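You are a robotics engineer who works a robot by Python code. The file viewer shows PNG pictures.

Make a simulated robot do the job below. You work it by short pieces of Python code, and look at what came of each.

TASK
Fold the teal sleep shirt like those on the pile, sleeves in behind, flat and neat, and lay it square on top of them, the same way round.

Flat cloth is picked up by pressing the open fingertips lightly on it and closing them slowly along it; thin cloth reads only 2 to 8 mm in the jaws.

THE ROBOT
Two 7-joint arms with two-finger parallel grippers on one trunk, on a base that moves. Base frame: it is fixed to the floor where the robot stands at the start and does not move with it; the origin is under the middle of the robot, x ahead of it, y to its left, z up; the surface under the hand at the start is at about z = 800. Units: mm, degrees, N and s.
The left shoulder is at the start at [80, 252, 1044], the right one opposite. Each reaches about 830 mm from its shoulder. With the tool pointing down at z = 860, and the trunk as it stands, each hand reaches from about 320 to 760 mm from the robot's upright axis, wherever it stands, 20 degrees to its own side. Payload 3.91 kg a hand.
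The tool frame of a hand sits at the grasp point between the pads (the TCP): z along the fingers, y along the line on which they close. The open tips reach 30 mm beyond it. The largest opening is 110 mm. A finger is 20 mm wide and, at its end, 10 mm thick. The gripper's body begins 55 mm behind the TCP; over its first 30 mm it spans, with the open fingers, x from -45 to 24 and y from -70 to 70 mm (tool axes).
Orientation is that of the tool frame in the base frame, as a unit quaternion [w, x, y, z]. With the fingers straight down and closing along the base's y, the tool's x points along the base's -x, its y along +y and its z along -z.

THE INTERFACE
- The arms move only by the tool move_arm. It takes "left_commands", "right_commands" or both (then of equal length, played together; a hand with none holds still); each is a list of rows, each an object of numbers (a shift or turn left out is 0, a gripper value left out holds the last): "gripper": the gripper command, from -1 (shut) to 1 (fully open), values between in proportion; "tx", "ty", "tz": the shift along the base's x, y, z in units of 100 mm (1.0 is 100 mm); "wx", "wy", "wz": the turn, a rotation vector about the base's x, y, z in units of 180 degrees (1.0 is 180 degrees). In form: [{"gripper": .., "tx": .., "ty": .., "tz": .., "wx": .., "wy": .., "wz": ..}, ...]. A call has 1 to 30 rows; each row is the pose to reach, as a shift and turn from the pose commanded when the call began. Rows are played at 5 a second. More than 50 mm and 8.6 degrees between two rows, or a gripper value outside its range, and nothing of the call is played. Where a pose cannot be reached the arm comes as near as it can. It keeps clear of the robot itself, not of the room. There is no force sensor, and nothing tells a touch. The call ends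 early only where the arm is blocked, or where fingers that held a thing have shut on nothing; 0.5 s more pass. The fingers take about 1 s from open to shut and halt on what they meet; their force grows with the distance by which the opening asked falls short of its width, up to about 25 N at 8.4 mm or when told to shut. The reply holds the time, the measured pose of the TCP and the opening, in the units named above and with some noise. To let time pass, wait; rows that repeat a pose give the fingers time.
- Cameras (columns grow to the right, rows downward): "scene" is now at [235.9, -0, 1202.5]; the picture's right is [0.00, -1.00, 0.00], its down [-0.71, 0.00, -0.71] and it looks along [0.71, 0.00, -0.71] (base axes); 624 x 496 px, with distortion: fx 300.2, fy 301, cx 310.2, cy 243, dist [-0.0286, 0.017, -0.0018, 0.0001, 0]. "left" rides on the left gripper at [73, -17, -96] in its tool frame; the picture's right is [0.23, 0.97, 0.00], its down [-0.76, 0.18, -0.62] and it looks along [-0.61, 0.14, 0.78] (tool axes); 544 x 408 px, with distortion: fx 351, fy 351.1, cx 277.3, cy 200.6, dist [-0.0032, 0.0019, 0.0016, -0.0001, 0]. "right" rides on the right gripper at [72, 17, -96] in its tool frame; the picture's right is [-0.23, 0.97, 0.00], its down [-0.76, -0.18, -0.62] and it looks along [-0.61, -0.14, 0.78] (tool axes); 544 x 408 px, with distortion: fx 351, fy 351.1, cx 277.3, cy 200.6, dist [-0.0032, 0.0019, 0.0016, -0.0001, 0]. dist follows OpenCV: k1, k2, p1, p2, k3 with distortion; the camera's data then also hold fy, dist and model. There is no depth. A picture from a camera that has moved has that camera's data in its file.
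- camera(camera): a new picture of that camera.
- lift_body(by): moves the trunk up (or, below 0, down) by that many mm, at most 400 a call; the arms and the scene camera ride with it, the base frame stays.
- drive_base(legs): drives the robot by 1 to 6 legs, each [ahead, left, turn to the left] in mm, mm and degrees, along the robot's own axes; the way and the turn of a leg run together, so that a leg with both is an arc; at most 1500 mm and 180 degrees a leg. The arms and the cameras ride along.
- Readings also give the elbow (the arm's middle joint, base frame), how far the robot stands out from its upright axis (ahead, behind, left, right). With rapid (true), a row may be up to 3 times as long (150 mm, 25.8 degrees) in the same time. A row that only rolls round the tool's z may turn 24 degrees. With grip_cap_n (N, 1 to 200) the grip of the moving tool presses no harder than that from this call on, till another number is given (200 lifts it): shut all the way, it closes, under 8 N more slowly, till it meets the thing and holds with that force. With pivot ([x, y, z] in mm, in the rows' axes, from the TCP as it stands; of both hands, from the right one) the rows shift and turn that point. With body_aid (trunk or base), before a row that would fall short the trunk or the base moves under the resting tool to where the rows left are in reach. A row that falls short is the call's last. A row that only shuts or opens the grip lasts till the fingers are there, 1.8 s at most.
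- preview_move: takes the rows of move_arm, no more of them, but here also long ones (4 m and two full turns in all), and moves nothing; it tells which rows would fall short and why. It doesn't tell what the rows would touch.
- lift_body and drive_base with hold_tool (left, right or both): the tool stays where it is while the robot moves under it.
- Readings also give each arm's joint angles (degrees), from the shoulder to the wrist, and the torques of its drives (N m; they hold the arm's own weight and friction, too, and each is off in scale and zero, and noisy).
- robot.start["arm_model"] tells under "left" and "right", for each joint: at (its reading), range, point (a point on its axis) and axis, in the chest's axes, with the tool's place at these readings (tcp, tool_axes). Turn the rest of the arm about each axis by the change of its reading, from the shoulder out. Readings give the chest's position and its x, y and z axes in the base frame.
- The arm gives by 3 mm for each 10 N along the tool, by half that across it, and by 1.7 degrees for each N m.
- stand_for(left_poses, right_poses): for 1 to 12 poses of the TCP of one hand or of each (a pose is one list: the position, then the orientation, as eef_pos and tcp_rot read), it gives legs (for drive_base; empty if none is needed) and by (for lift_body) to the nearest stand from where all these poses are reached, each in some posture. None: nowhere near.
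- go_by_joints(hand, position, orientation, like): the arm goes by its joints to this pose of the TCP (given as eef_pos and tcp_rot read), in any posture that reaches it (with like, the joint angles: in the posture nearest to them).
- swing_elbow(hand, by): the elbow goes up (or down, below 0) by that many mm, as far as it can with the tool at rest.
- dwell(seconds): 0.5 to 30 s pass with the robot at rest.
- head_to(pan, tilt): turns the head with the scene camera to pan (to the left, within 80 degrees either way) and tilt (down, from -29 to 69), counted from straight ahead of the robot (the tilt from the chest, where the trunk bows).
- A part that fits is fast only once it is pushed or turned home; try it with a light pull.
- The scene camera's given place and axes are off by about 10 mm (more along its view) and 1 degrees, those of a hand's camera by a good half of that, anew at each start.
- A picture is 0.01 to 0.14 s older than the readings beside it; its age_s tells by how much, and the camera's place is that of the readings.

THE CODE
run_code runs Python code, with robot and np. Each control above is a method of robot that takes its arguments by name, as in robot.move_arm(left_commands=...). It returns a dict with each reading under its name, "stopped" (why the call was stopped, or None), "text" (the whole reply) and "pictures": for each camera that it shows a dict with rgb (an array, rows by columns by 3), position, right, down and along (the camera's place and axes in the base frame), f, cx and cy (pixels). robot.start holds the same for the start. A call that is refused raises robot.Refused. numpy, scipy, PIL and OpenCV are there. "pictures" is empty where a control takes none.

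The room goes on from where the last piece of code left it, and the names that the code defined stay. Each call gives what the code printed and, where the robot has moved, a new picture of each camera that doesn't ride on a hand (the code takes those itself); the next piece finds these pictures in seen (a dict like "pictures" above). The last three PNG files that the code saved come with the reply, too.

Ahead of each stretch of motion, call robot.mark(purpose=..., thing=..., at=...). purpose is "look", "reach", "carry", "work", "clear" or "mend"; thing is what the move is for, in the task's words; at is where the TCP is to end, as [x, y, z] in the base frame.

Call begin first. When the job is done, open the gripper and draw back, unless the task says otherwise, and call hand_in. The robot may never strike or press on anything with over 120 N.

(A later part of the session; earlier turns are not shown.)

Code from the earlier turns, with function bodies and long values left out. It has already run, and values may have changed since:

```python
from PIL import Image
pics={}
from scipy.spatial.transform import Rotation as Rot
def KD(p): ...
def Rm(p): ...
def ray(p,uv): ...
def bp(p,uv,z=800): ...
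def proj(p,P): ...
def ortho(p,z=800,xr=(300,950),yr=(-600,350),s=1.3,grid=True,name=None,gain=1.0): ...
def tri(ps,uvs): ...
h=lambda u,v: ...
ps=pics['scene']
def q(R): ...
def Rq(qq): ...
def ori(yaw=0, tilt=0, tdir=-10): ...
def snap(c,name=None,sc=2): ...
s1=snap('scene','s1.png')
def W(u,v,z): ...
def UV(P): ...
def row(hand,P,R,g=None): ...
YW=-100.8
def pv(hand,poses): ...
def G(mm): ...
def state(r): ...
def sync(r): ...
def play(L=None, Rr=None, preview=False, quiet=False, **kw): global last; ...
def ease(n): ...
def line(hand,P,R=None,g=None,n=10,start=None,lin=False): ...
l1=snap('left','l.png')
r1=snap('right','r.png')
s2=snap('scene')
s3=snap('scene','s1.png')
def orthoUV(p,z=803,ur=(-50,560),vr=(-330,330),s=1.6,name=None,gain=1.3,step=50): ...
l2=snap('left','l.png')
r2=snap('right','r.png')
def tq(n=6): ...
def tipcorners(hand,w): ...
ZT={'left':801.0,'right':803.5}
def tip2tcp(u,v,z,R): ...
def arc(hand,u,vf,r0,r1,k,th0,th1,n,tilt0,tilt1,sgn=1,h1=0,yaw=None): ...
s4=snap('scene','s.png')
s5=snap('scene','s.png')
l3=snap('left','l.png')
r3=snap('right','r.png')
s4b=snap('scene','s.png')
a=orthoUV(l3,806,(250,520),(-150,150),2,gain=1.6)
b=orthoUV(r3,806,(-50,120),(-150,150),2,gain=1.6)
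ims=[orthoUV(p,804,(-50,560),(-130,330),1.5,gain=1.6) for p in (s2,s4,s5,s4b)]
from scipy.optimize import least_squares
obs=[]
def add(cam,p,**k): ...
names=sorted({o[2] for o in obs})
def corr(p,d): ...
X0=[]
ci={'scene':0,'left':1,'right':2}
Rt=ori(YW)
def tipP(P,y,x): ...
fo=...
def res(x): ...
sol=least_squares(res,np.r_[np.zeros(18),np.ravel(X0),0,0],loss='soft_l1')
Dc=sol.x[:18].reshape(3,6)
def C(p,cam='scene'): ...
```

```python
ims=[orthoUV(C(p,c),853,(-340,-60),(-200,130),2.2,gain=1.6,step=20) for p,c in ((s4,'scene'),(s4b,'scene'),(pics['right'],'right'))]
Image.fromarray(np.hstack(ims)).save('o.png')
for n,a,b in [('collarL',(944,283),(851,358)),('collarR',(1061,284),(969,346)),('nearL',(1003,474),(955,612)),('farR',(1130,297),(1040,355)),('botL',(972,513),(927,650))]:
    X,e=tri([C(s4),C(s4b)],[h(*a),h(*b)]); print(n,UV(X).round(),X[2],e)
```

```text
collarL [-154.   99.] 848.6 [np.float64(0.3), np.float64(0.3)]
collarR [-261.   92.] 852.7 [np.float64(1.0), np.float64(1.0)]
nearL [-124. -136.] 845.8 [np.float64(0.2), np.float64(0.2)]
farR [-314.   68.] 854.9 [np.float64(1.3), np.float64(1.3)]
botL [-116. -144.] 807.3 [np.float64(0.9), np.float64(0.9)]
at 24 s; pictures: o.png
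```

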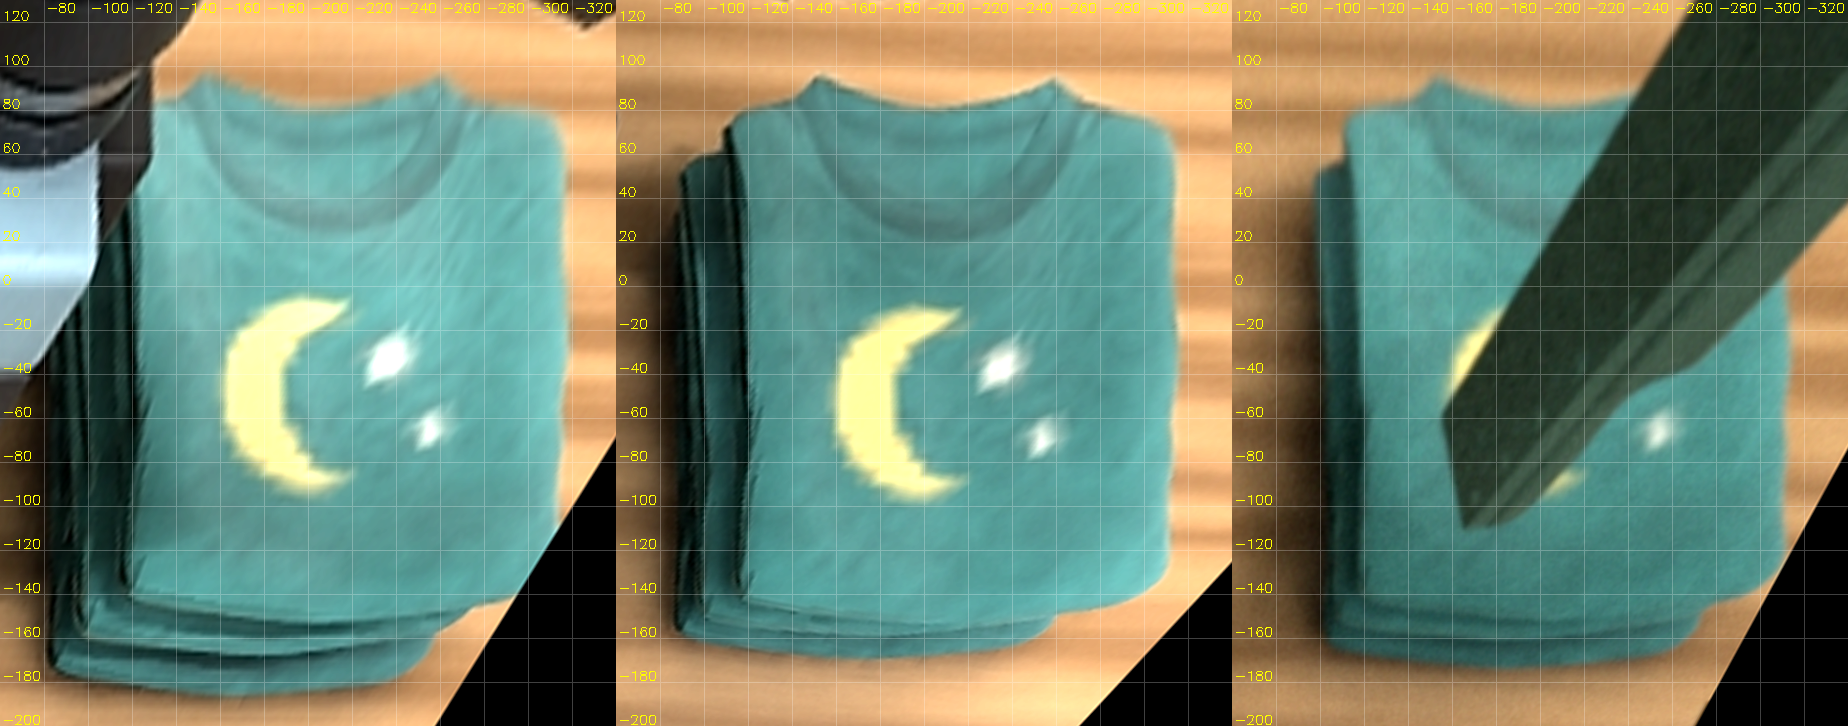

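```python
from scipy.interpolate import CubicSpline, PchipInterpolator
def path(hand,pts,n,yaw=None,g=None):
    # pts: (u,v,height of tips above table,tilt); smooth through them, by index
    pts=np.array(pts,float); s=np.linspace(0,1,len(pts)); f=PchipInterpolator(s,pts)
    out=[]
    for i,t in enumerate(ease(n)):
        x=f(min(t,1)); R=ori(YW if yaw is None else yaw,x[3],-10.8)
        out.append((tip2tcp(x[0],x[1],ZT[hand]+x[2],R),R,None if len(x)<5 else G(x[4])))
    return out
robot.mark(purpose='mend',thing='near fold of the teal sleep shirt',at=W(386,29,843).tolist())
L=path('left',[(386,43,18,-35),(386,12,62,-28),(386,-25,84,-22),(386,-8,52,-28),(386,12,17,-35)],12)
Rr=path('right',[(22,-58,18,-35),(22,-65,26,-33),(22,-72,30,-32),(22,-69,23,-33),(22,-66,16,-35)],12)
r=play(L,Rr)
s6=snap('scene'); orthoUV(C(s6),808,(-100,560),(-200,330),1.9,name='o.png',gain=1.6);
```

```text
left [713.1, 123.2, 842.8] uv [386.5  29.2] err [0.1 0.5 0.2] w 2.6 q [127.1, 33.0, -105.6, 70.8, 118.4, -106.4, -52.7] tq [27.51, -0.53, 10.27, -0.15, 0.36, -0.32, -0.02] elb [592.9, 305.2, 1056.9]
right [568.3, -220.3, 843.9] uv [ 22.  -48.7] err [ 0.1 -0.1 -0.2] w 3.2 q [128.7, 24.6, -105.8, 88.7, -53.7, 93.8, -29.9] tq [20.32, -0.51, 7.98, -0.84, 0.6, 0.32, 0.02] elb [467.8, -458.9, 1066.9]
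t 26.9 stopped None base [150.3, -26.7, -10.9] chest [211.1, -39.4, 1056.5] | head pan, tilt: [-10.0, 51.9]
at 27 s; pictures: scene, o.png
```

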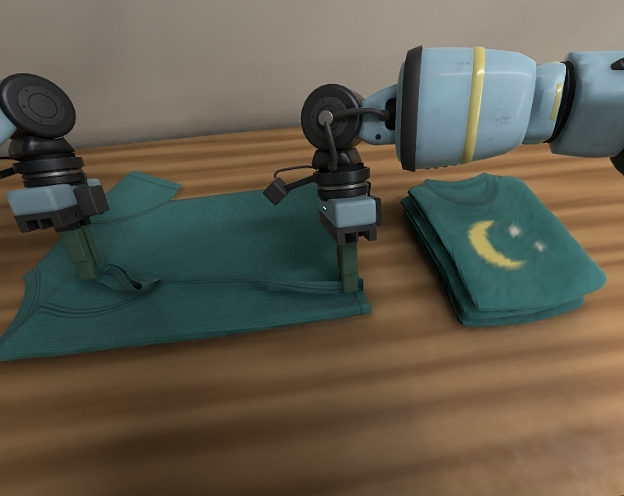

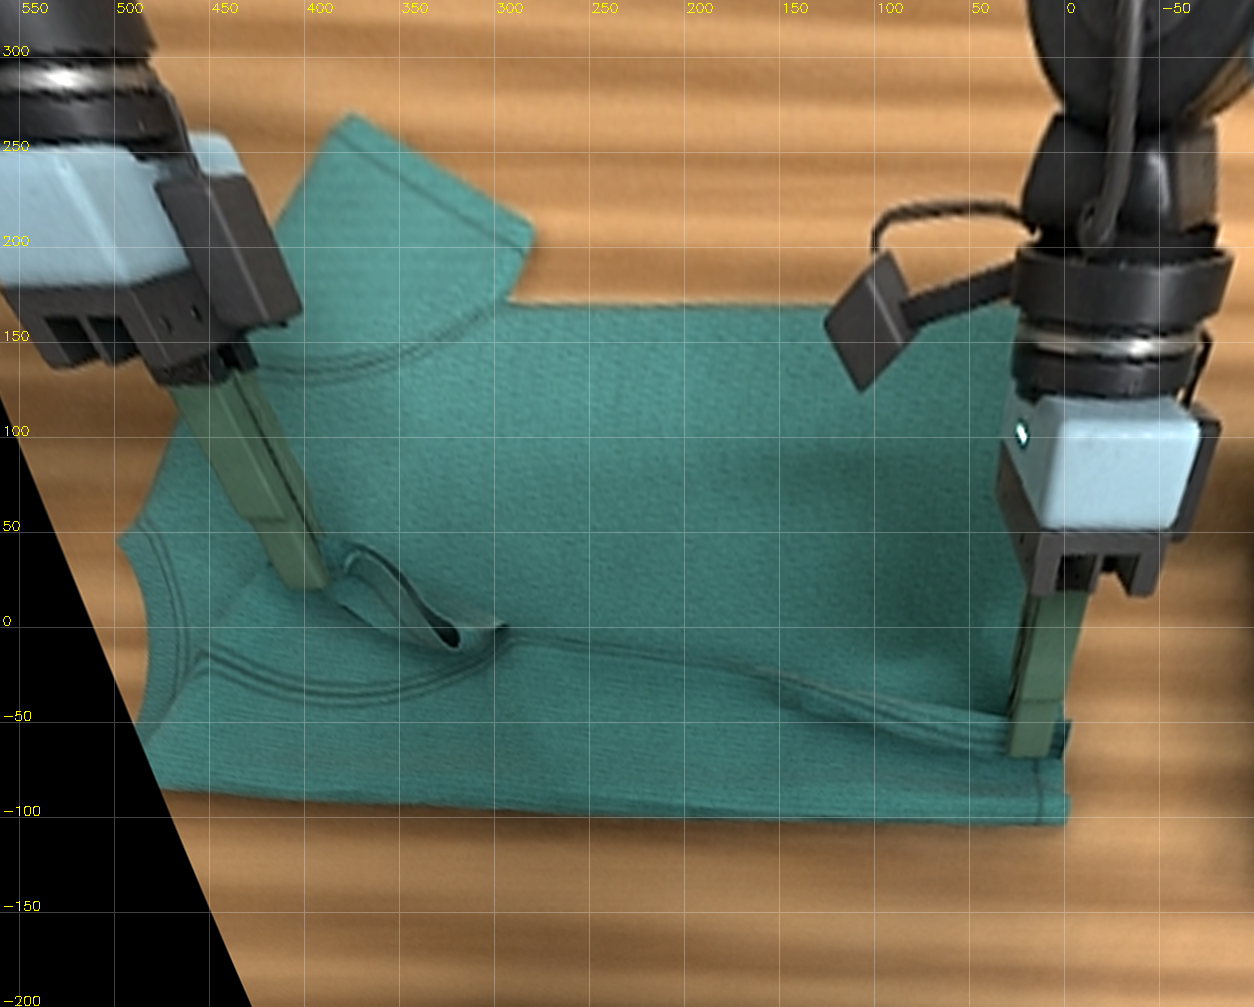

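```python
robot.mark(purpose='mend',thing='near fold of the teal sleep shirt',at=W(386,47,843).tolist())
L=path('left',[(386,12,17,-35),(386,-20,80,-25),(386,-75,128,-12),(386,-120,142,-5)],10)
Rr=path('right',[(22,-66,16,-35),(22,-74,30,-28),(22,-90,43,-17),(22,-106,48,-10)],10)
L+=path('left',[(386,-120,142,-5),(386,-70,125,-15),(386,-20,85,-26),(386,14,46,-33),(386,30,17,-35)],12)
Rr+=path('right',[(22,-106,48,-10),(22,-92,44,-18),(22,-78,35,-27),(22,-68,24,-33),(22,-64,16,-35)],12)
r=play(L,Rr)
s6=snap('scene'); orthoUV(C(s6),808,(-100,560),(-200,330),1.9,name='o.png',gain=1.6);
```

```text
left [730.8, 119.3, 842.1] uv [386.   47.3] err [ 0.1 -0.  -0.5] w 2.6 q [127.5, 29.6, -107.4, 64.1, 119.0, -107.2, -56.4] tq [29.14, 0.39, 9.82, -0.11, 0.37, -0.39, 0.13] elb [598.0, 285.0, 1056.9]
right [570.7, -220.3, 844.3] uv [ 22.4 -46.3] err [0.5 0.3 0.2] w 3.2 q [129.6, 24.3, -106.6, 88.4, -53.1, 93.4, -30.3] tq [20.25, -0.23, 7.86, -1.34, 0.48, 0.31, 0.02] elb [469.0, -456.9, 1070.0]
t 31.7 stopped None base [150.3, -26.7, -10.9] chest [210.8, -39.8, 1055.3] | head pan, tilt: [-10.0, 51.9]
at 32 s; pictures: scene, o.png
```

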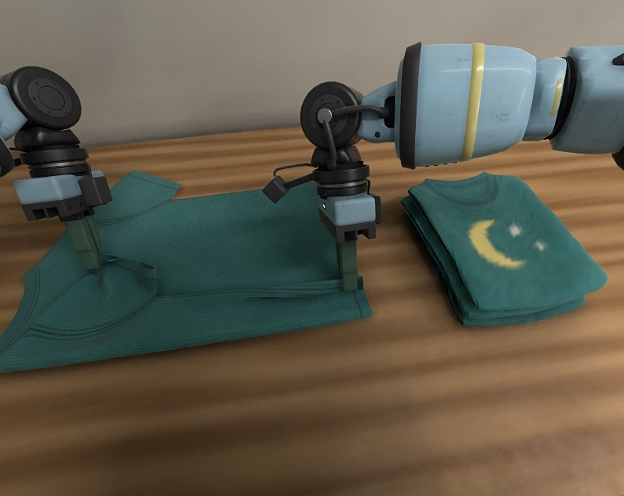

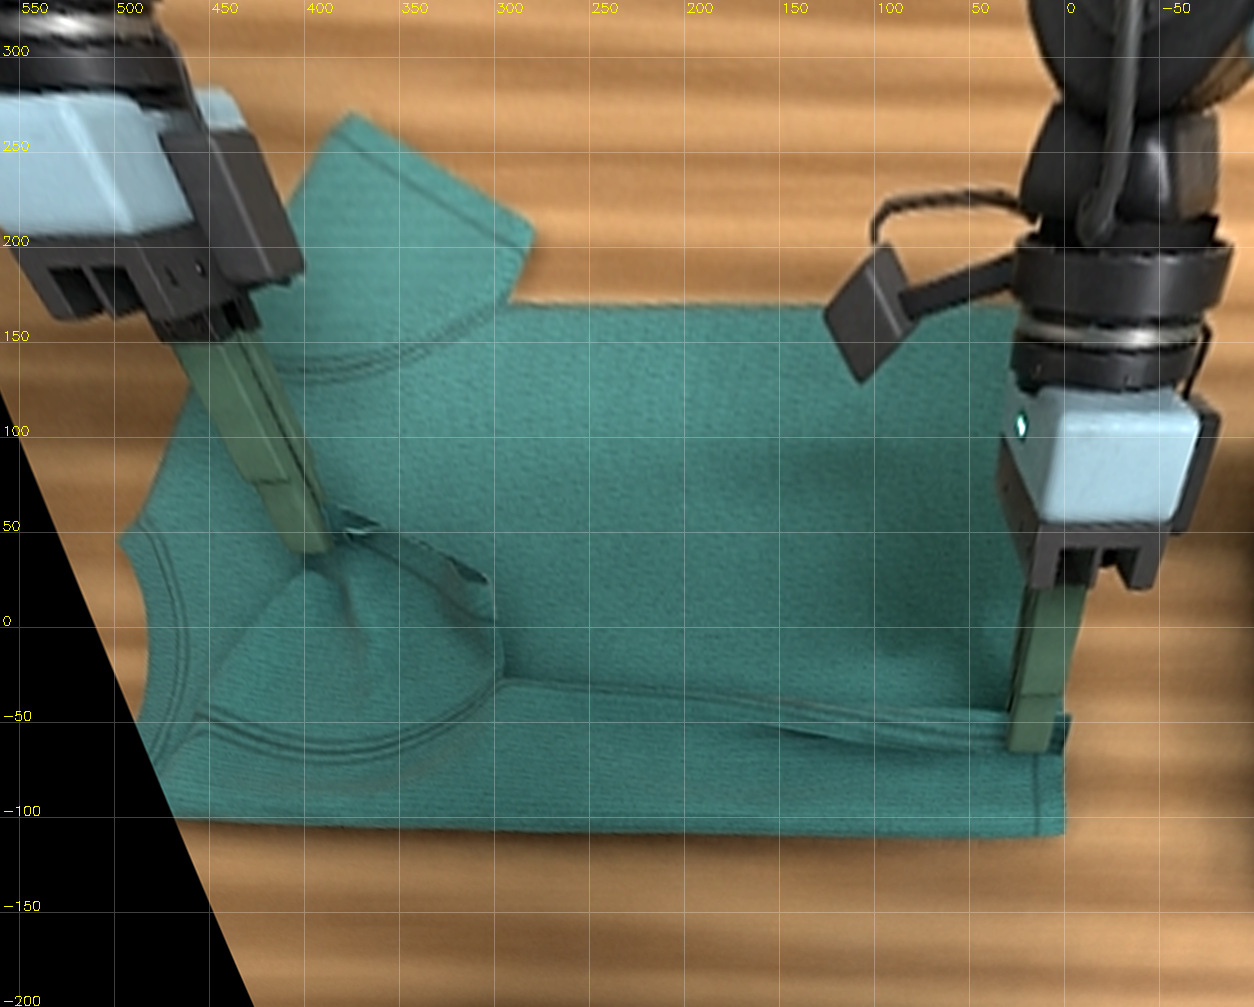

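```python
robot.mark(purpose='clear',thing='near side of the teal sleep shirt',at=W(380,110,900).tolist())
L=path('left',[(386,30,17,-35,0),(386,35,20,-35,20),(386,58,24,-33,24),(385,88,42,-20,30),(382,125,70,0,42)],12)
Rr=path('right',[(22,-64,16,-35,0),(22,-58,19,-35,20),(22,-34,22,-33,24),(22,10,42,-20,30),(22,90,70,0,42)],12)
play(L,Rr,preview=True)
r=play(L,Rr)
s6=snap('scene','s.png'); orthoUV(C(s6),808,(-100,560),(-200,330),1.9,name='o.png',gain=1.6);
```

```text
every row is in reach
left [806.7, 100.8, 901.5] uv [382.1 125.3] err [ 0.3 -0.   0.5] w 41.8 q [136.6, 34.9, -104.3, 75.1, 102.5, -86.2, -51.4] tq [27.06, -0.53, 10.69, 0.03, 0.08, -0.03, 0.06] elb [584.2, 315.9, 1104.0]
right [704.8, -246.5, 903.6] uv [21.8 90.3] err [ 0.3 -0.2  0.1] w 41.5 q [139.5, 21.3, -106.7, 80.2, -73.3, 82.6, -34.3] tq [22.1, 0.21, 7.83, -1.91, 0.0, -0.08, 0.1] elb [468.0, -441.2, 1126.1]
t 34.9 stopped None base [150.3, -26.7, -10.9] chest [210.8, -40.1, 1055.4] | head pan, tilt: [-10.0, 51.9]
at 35 s; pictures: scene, s.png, o.png
```

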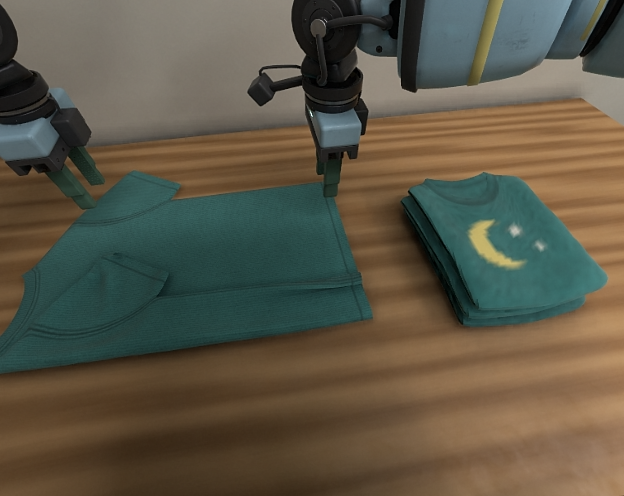

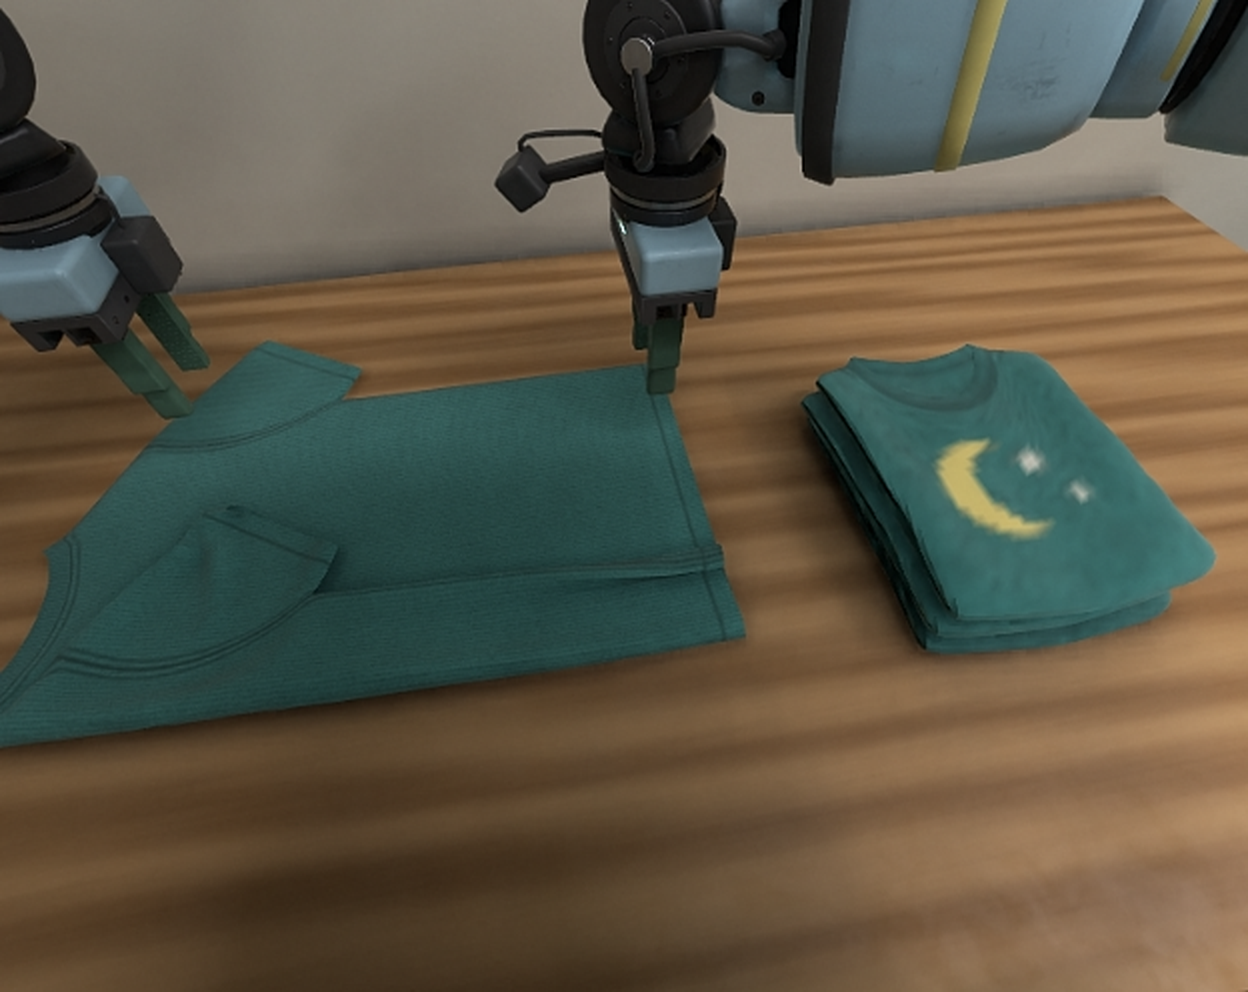

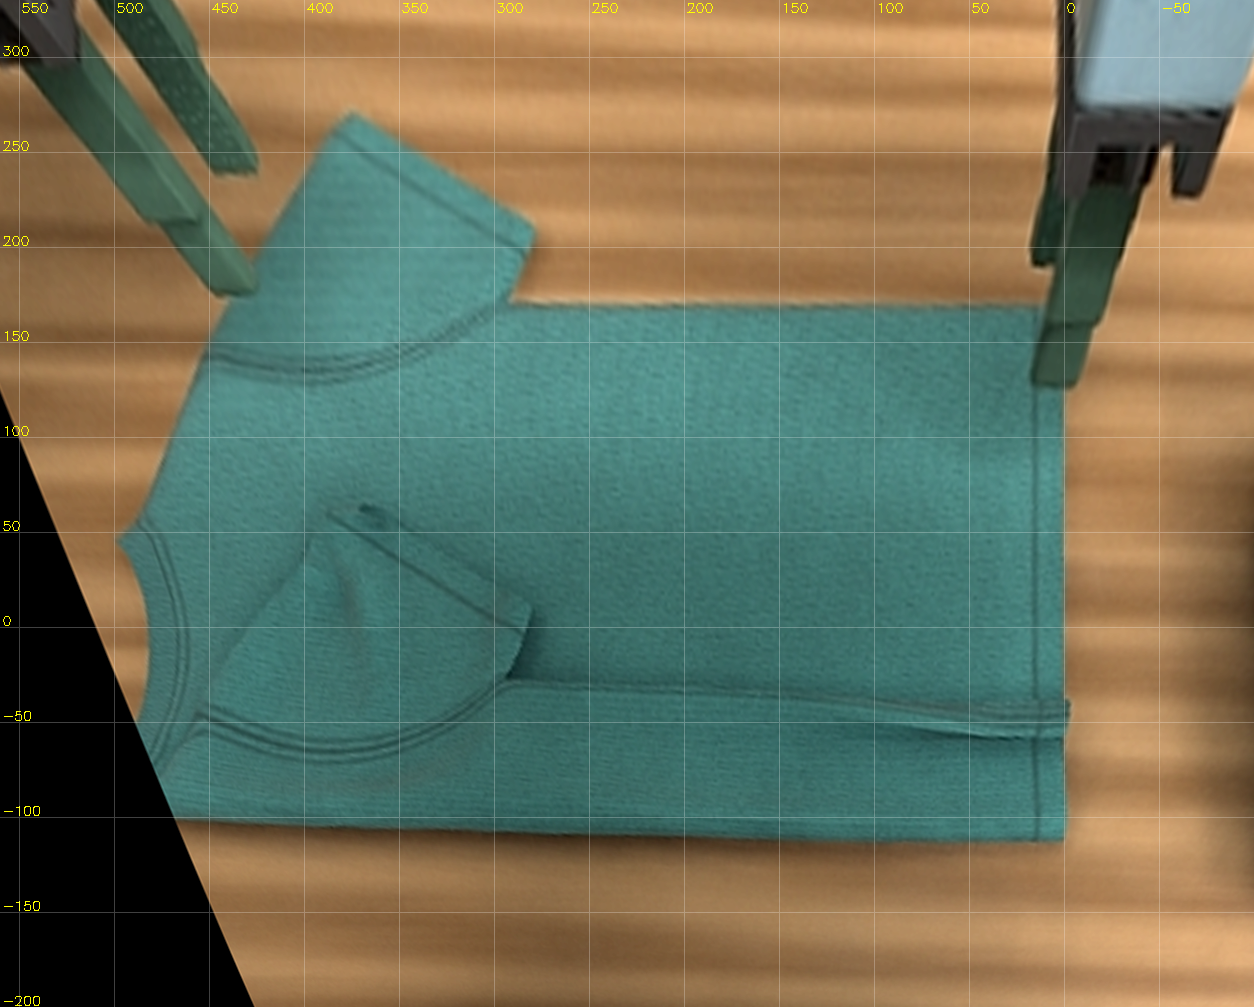

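```python
r5=snap('right'); l5=snap('left')
Image.fromarray(np.clip(r5['rgb']*1.7,0,255).astype(np.uint8)).resize((1088,816),Image.LANCZOS).save('r.png')
Image.fromarray(np.clip(s6['rgb'][250:340,260:400]*2.,0,255).astype(np.uint8)).resize((1120,720),Image.LANCZOS).save('z.png')
for t in (0,8,15):
    for v in (240,258):
        print(t,v); pv('left',[(tip2tcp(378,v,801,ori(YW,t,-10.8)),ori(YW,t,-10.8))])
pv('right',[(W(22,160,833),ori(YW))]);
```

```text
0 240
left left hand would fall short: row 1 (row 1: the arm is stretched; short by 17.0 mm and 0.0 degrees; the last pose is in reach with the trunk moved by -100.0 mm; with body_aid the robot looks for a place from which the rows are in reach)
0 258
left left hand would fall short: row 1 (row 1: the arm is stretched; short by 37.0 mm and 0.0 degrees; no clear posture reaches the last pose from here; it does with the base 100.0 mm ahead and 0.0 to the left; it does with the tool turned by [-6.0, -29.0, 0.0] degrees about the base axes; with body_aid the robot looks for a place from which the rows are in reach)
8 240
left every row is in reach
8 258
left every row is in reach
15 240
left every row is in reach
15 258
left every row is in reach
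right every row is in reach
at 35 s; pictures: scene, r.png, z.png
```

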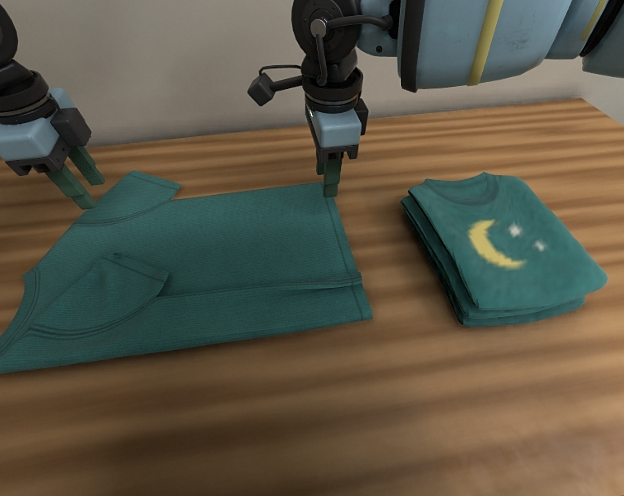

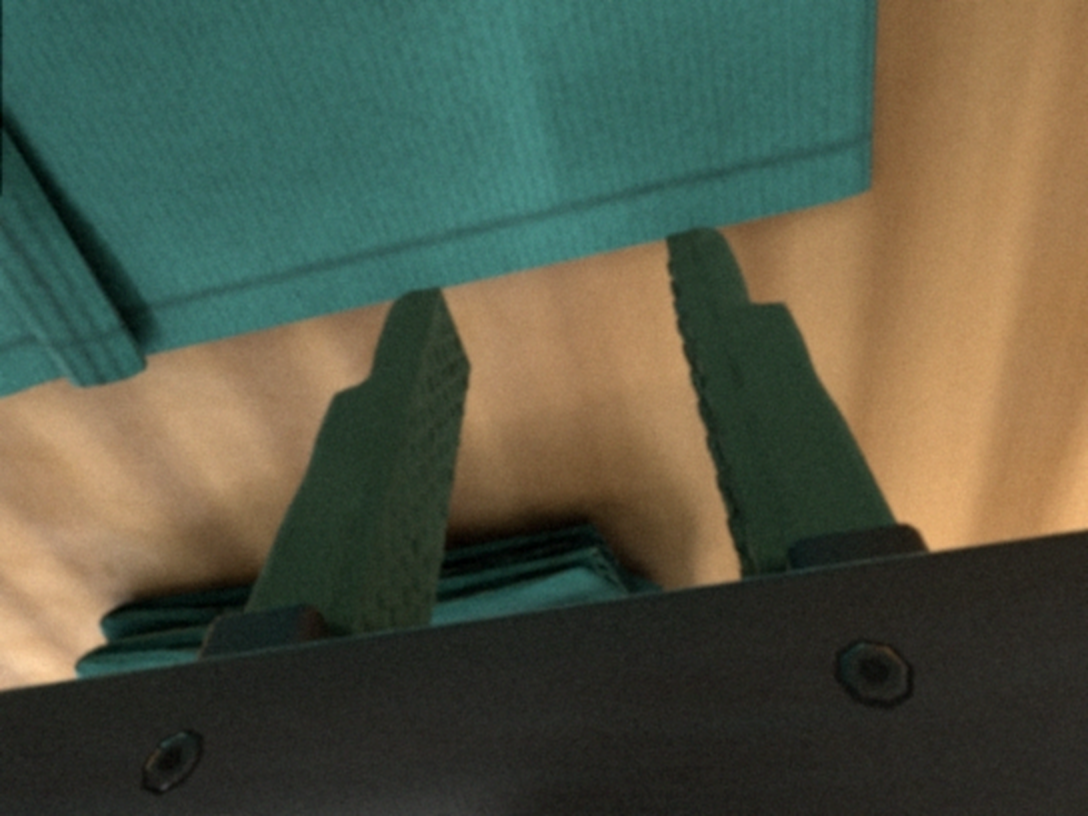

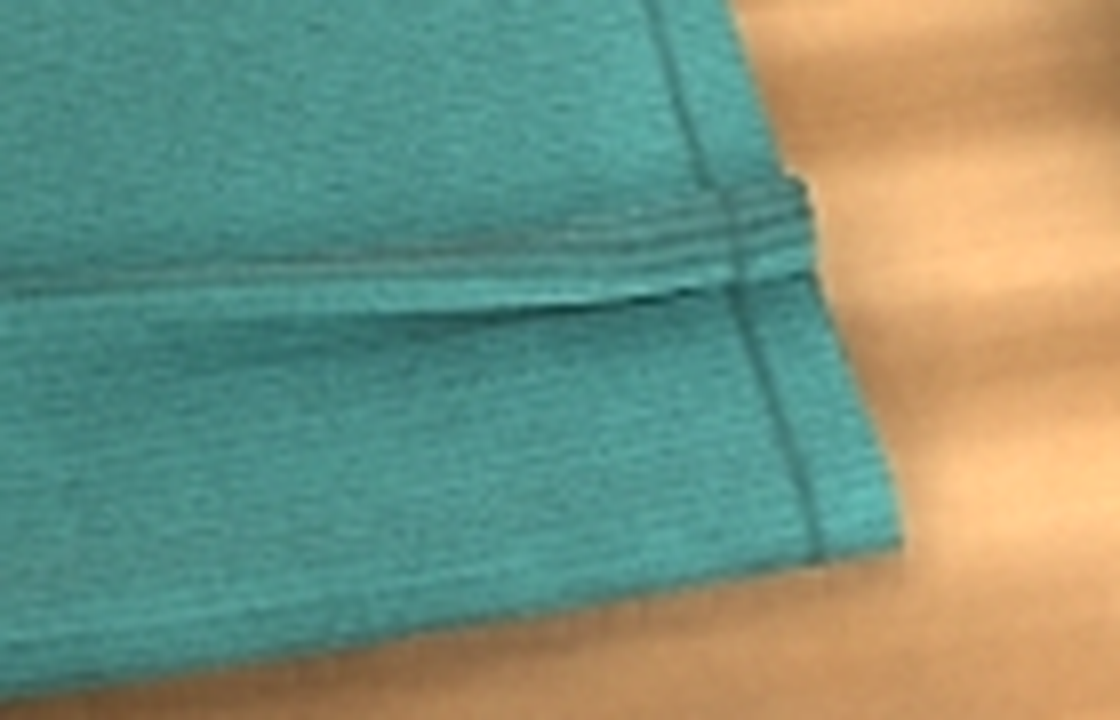

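```python
print('legs',UV(bp(C(s4),[h(232,853),h(1110,865)],0)).round(), 'edge',UV(bp(C(s4),[h(100,794),h(1100,805)],800)).round())
robot.mark(purpose='reach',thing='far sleeve and far hem corner of the teal sleep shirt',at=W(378,262,831).tolist())
r=robot.drive_base(legs=[[50,0,0]]); sync(r); state(r); print(UV(r['robot x, y, heading'][:2]))
r=robot.head_to(pan=0,tilt=52)
L=line('left',W(378,261,850),ori(YW),G(44),n=7); Rr=line('right',W(22,161,850),ori(YW),G(44),n=7)
play(L,Rr,preview=True)
```

```text
legs [[ 826. -300.]
 [-672. -306.]] edge [[ 467. -346.]
 [-124. -347.]]
left [855.3, 91.8, 901.2] uv [382.3 174.8] err [0. 0. 0.] w 41.8 q [136.5, 34.9, -104.3, 75.1, 102.5, -86.2, -51.5] tq [27.92, -0.84, 10.36, -0.22, 0.06, -0.04, 0.11] elb [633.0, 305.7, 1103.1]
right [753.3, -255.5, 904.1] uv [ 22.1 139.6] err [0. 0. 0.] w 41.5 q [139.5, 21.3, -106.7, 80.2, -73.3, 82.6, -34.2] tq [22.01, 0.54, 7.72, -2.24, -0.07, -0.08, 0.11] elb [517.0, -450.2, 1126.1]
t 36.3 stopped None base [201.6, -36.7, -10.5] chest [259.5, -49.0, 1055.4] | head pan, tilt: [-10.0, 51.9]
[ 133.60286633 -443.28650341]
every row is in reach
at 37 s; pictures: scene
```

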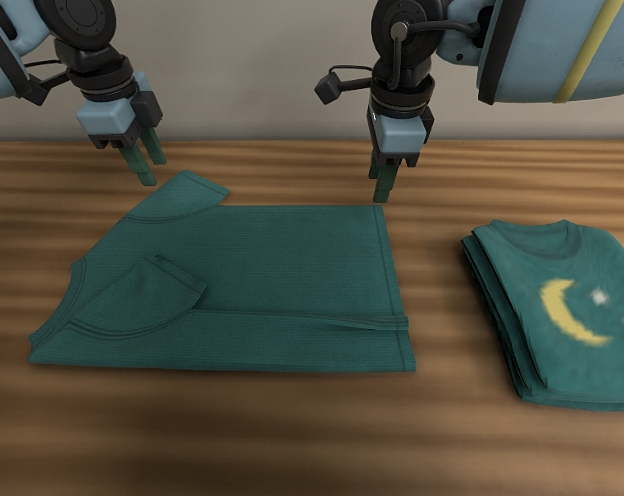

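```python
s7=snap('scene'); orthoUV(C(s7),805,(-100,560),(-200,330),1.9,name='o.png',gain=1.6)
L=line('left',W(378,262,840),ori(YW),G(44),n=7); Rr=line('right',W(22,164,841),ori(YW),G(44),n=7)
r=play(L,Rr)
l3=snap('left','l.png'); r3=snap('right','r.png')
```

```text
left [940.4, 71.5, 839.8] uv [378.3 262.2] err [ 0.2  0.3 -0.2] w 41.8 q [125.3, 15.2, -102.1, 33.7, 100.8, -85.5, -72.2] tq [33.04, 0.47, 6.19, 0.06, 0.02, 0.05, 0.14] elb [658.1, 192.0, 1050.0]
right [777.5, -260.0, 840.5] uv [ 22.2 164.3] err [ 0.3  0.1 -0.5] w 44.7 q [132.6, 18.4, -108.4, 73.2, -77.0, 78.3, -37.7] tq [22.96, 0.43, 7.47, -1.9, -0.05, -0.06, 0.07] elb [531.9, -436.1, 1087.1]
t 39.3 stopped None base [201.9, -36.8, -10.5] chest [260.2, -48.9, 1055.2] | head pan, tilt: [-0.1, 51.9]
at 39 s; pictures: scene, o.png, l.png, r.png
```

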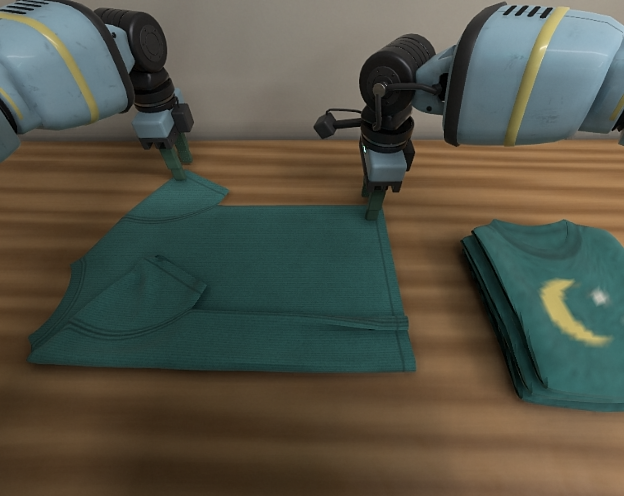

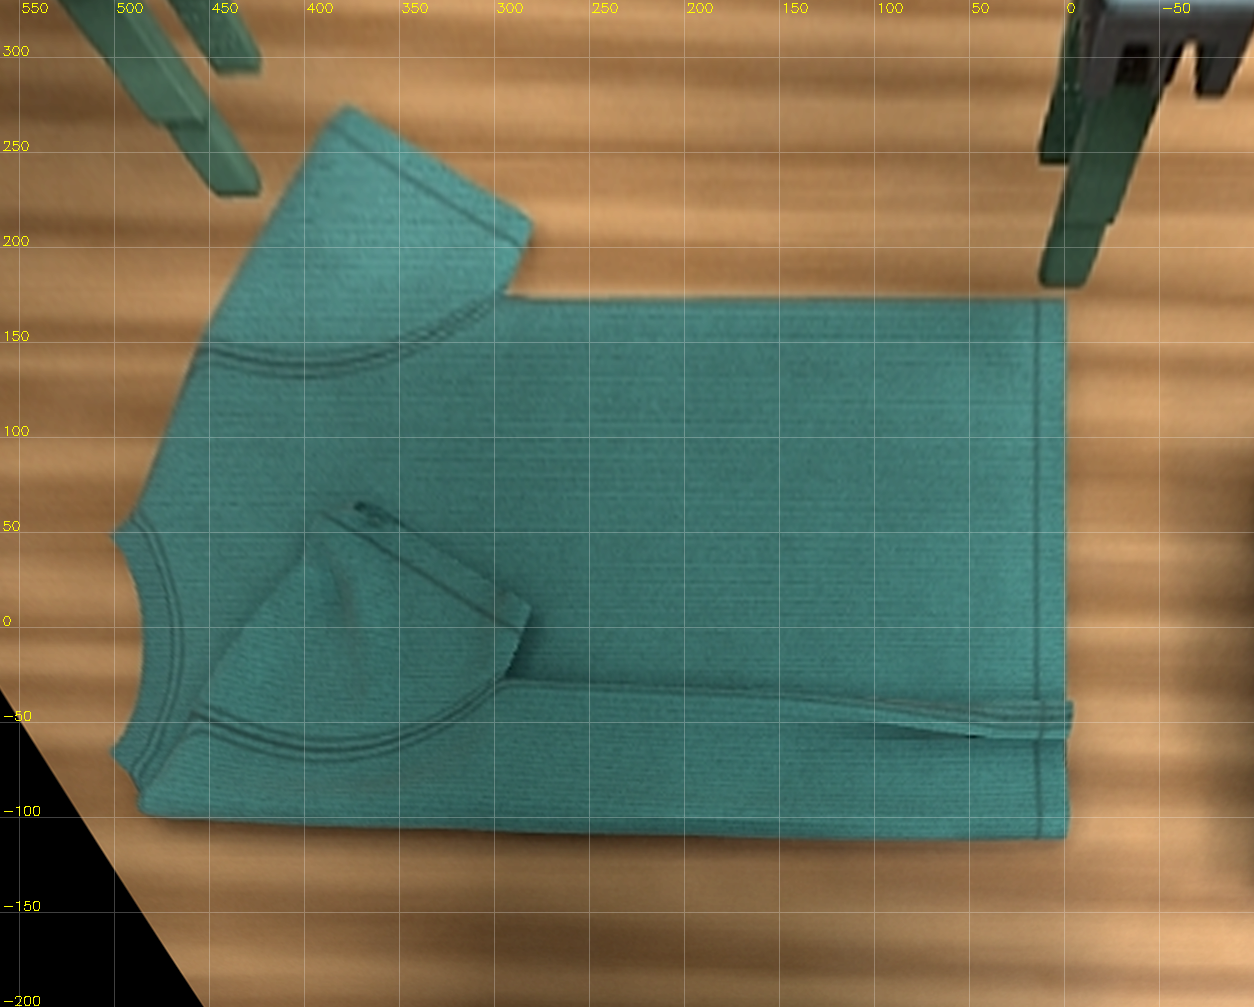

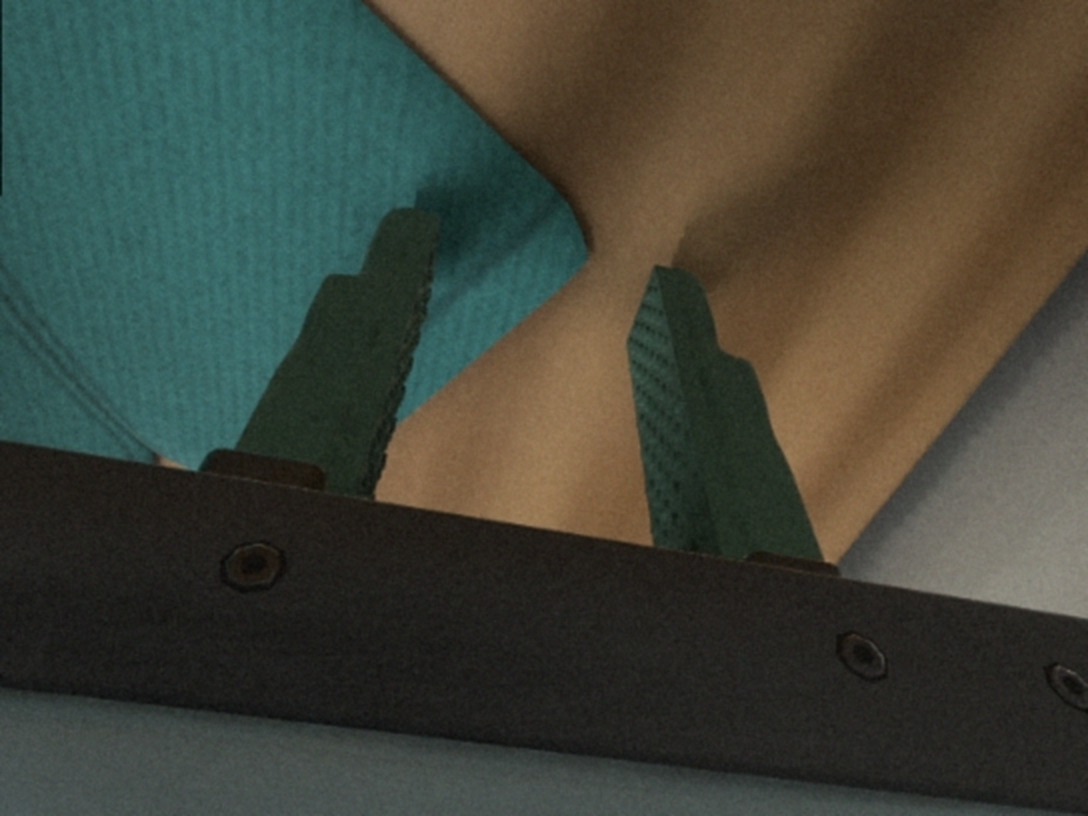

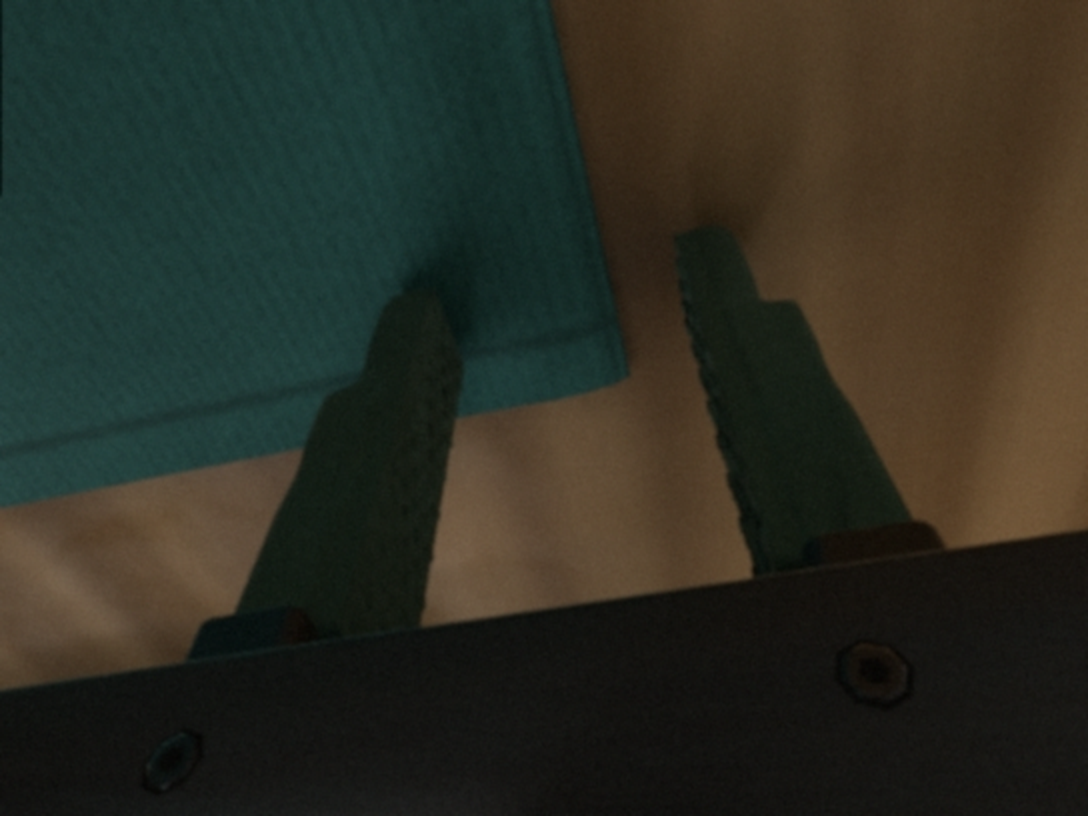

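```python
print(UV(bp(C(l3,'left'),[h(588,262),h(570,200)],804)),UV(bp(C(r3,'right'),[h(629,377)],805)))
r=play(line('left',W(380,261,831),n=2),line('right',W(22,165,832),n=2))
```

```text
[[381.91351348 271.7233485 ]
 [394.71447562 264.53463042]] [[ -2.25014308 173.83599836]]
left [939.7, 73.2, 831.9] uv [379.9 261.1] err [ 0.1 -0.2  0.9] w 44.7 q [124.6, 15.5, -101.9, 34.1, 100.3, -84.7, -72.0] tq [31.41, 0.23, 6.28, 0.07, 0.1, -0.13, 0.06] elb [658.2, 194.0, 1045.2]
right [778.5, -260.4, 834.6] uv [ 22.  165.3] err [ 0.3 -0.1  2.6] w 44.7 q [131.9, 18.2, -108.5, 72.6, -77.2, 77.9, -38.1] tq [19.94, -0.91, 6.17, -2.25, -0.07, -0.17, 0.04] elb [533.1, -435.0, 1084.0]
t 40.3 stopped None base [201.9, -36.8, -10.5] chest [259.9, -48.8, 1055.2] | head pan, tilt: [-0.1, 51.9]
at 40 s; pictures: scene
```

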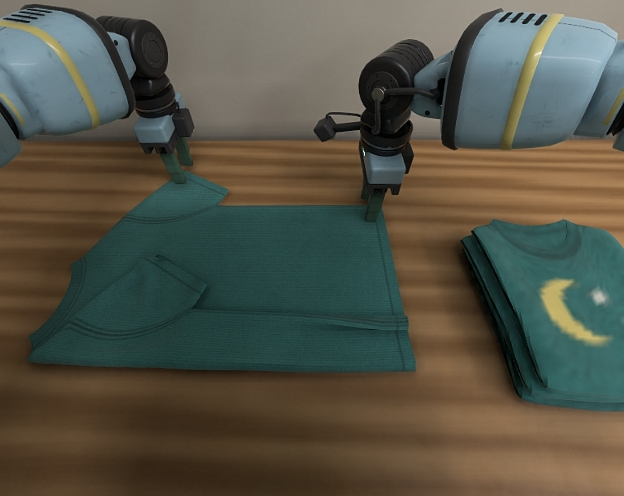

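```python
L=line('left',W(380,241,830),g=-1,n=7,lin=True); Rr=line('right',W(22,145,832.7),g=-1,n=7,lin=True)
L[0]=(L[0][0]*[1,1,0]+[0,0,830],)+L[0][1:]; L[1]=(L[1][0]*[1,1,0]+[0,0,830],)+L[1][1:]
L=[(p*[1,1,0]+[0,0,830],R,g) for p,R,g in L]
L+=[L[-1]]*2; Rr+=[Rr[-1]]*2
r=play(L,Rr)
l3=snap('left','l.png'); r3=snap('right','r.png'); s8=snap('scene'); orthoUV(C(s8),805,(-100,560),(-200,330),1.9,name='o.png',gain=1.6);
```

```text
left [920.8, 76.8, 831.1] uv [379.9 241.9] err [ 0.9 -0.3  1.1] w 2.6 q [126.9, 21.7, -105.2, 47.8, 101.9, -82.0, -65.0] tq [27.87, 0.46, 7.17, -0.15, 0.17, -0.29, 0.02] elb [655.9, 230.9, 1057.0]
right [759.9, -256.4, 834.8] uv [ 22.4 146.3] err [1.3 0.2 2.1] w 3.8 q [132.7, 20.5, -108.6, 78.9, -78.2, 76.9, -34.3] tq [19.58, 0.08, 6.46, -1.46, 0.14, 0.2, 0.0] elb [526.0, -446.9, 1088.0]
t 42.2 stopped None base [201.9, -36.8, -10.5] chest [260.0, -48.9, 1055.3] | head pan, tilt: [-0.1, 51.9]
at 42 s; pictures: scene, l.png, r.png, o.png
```

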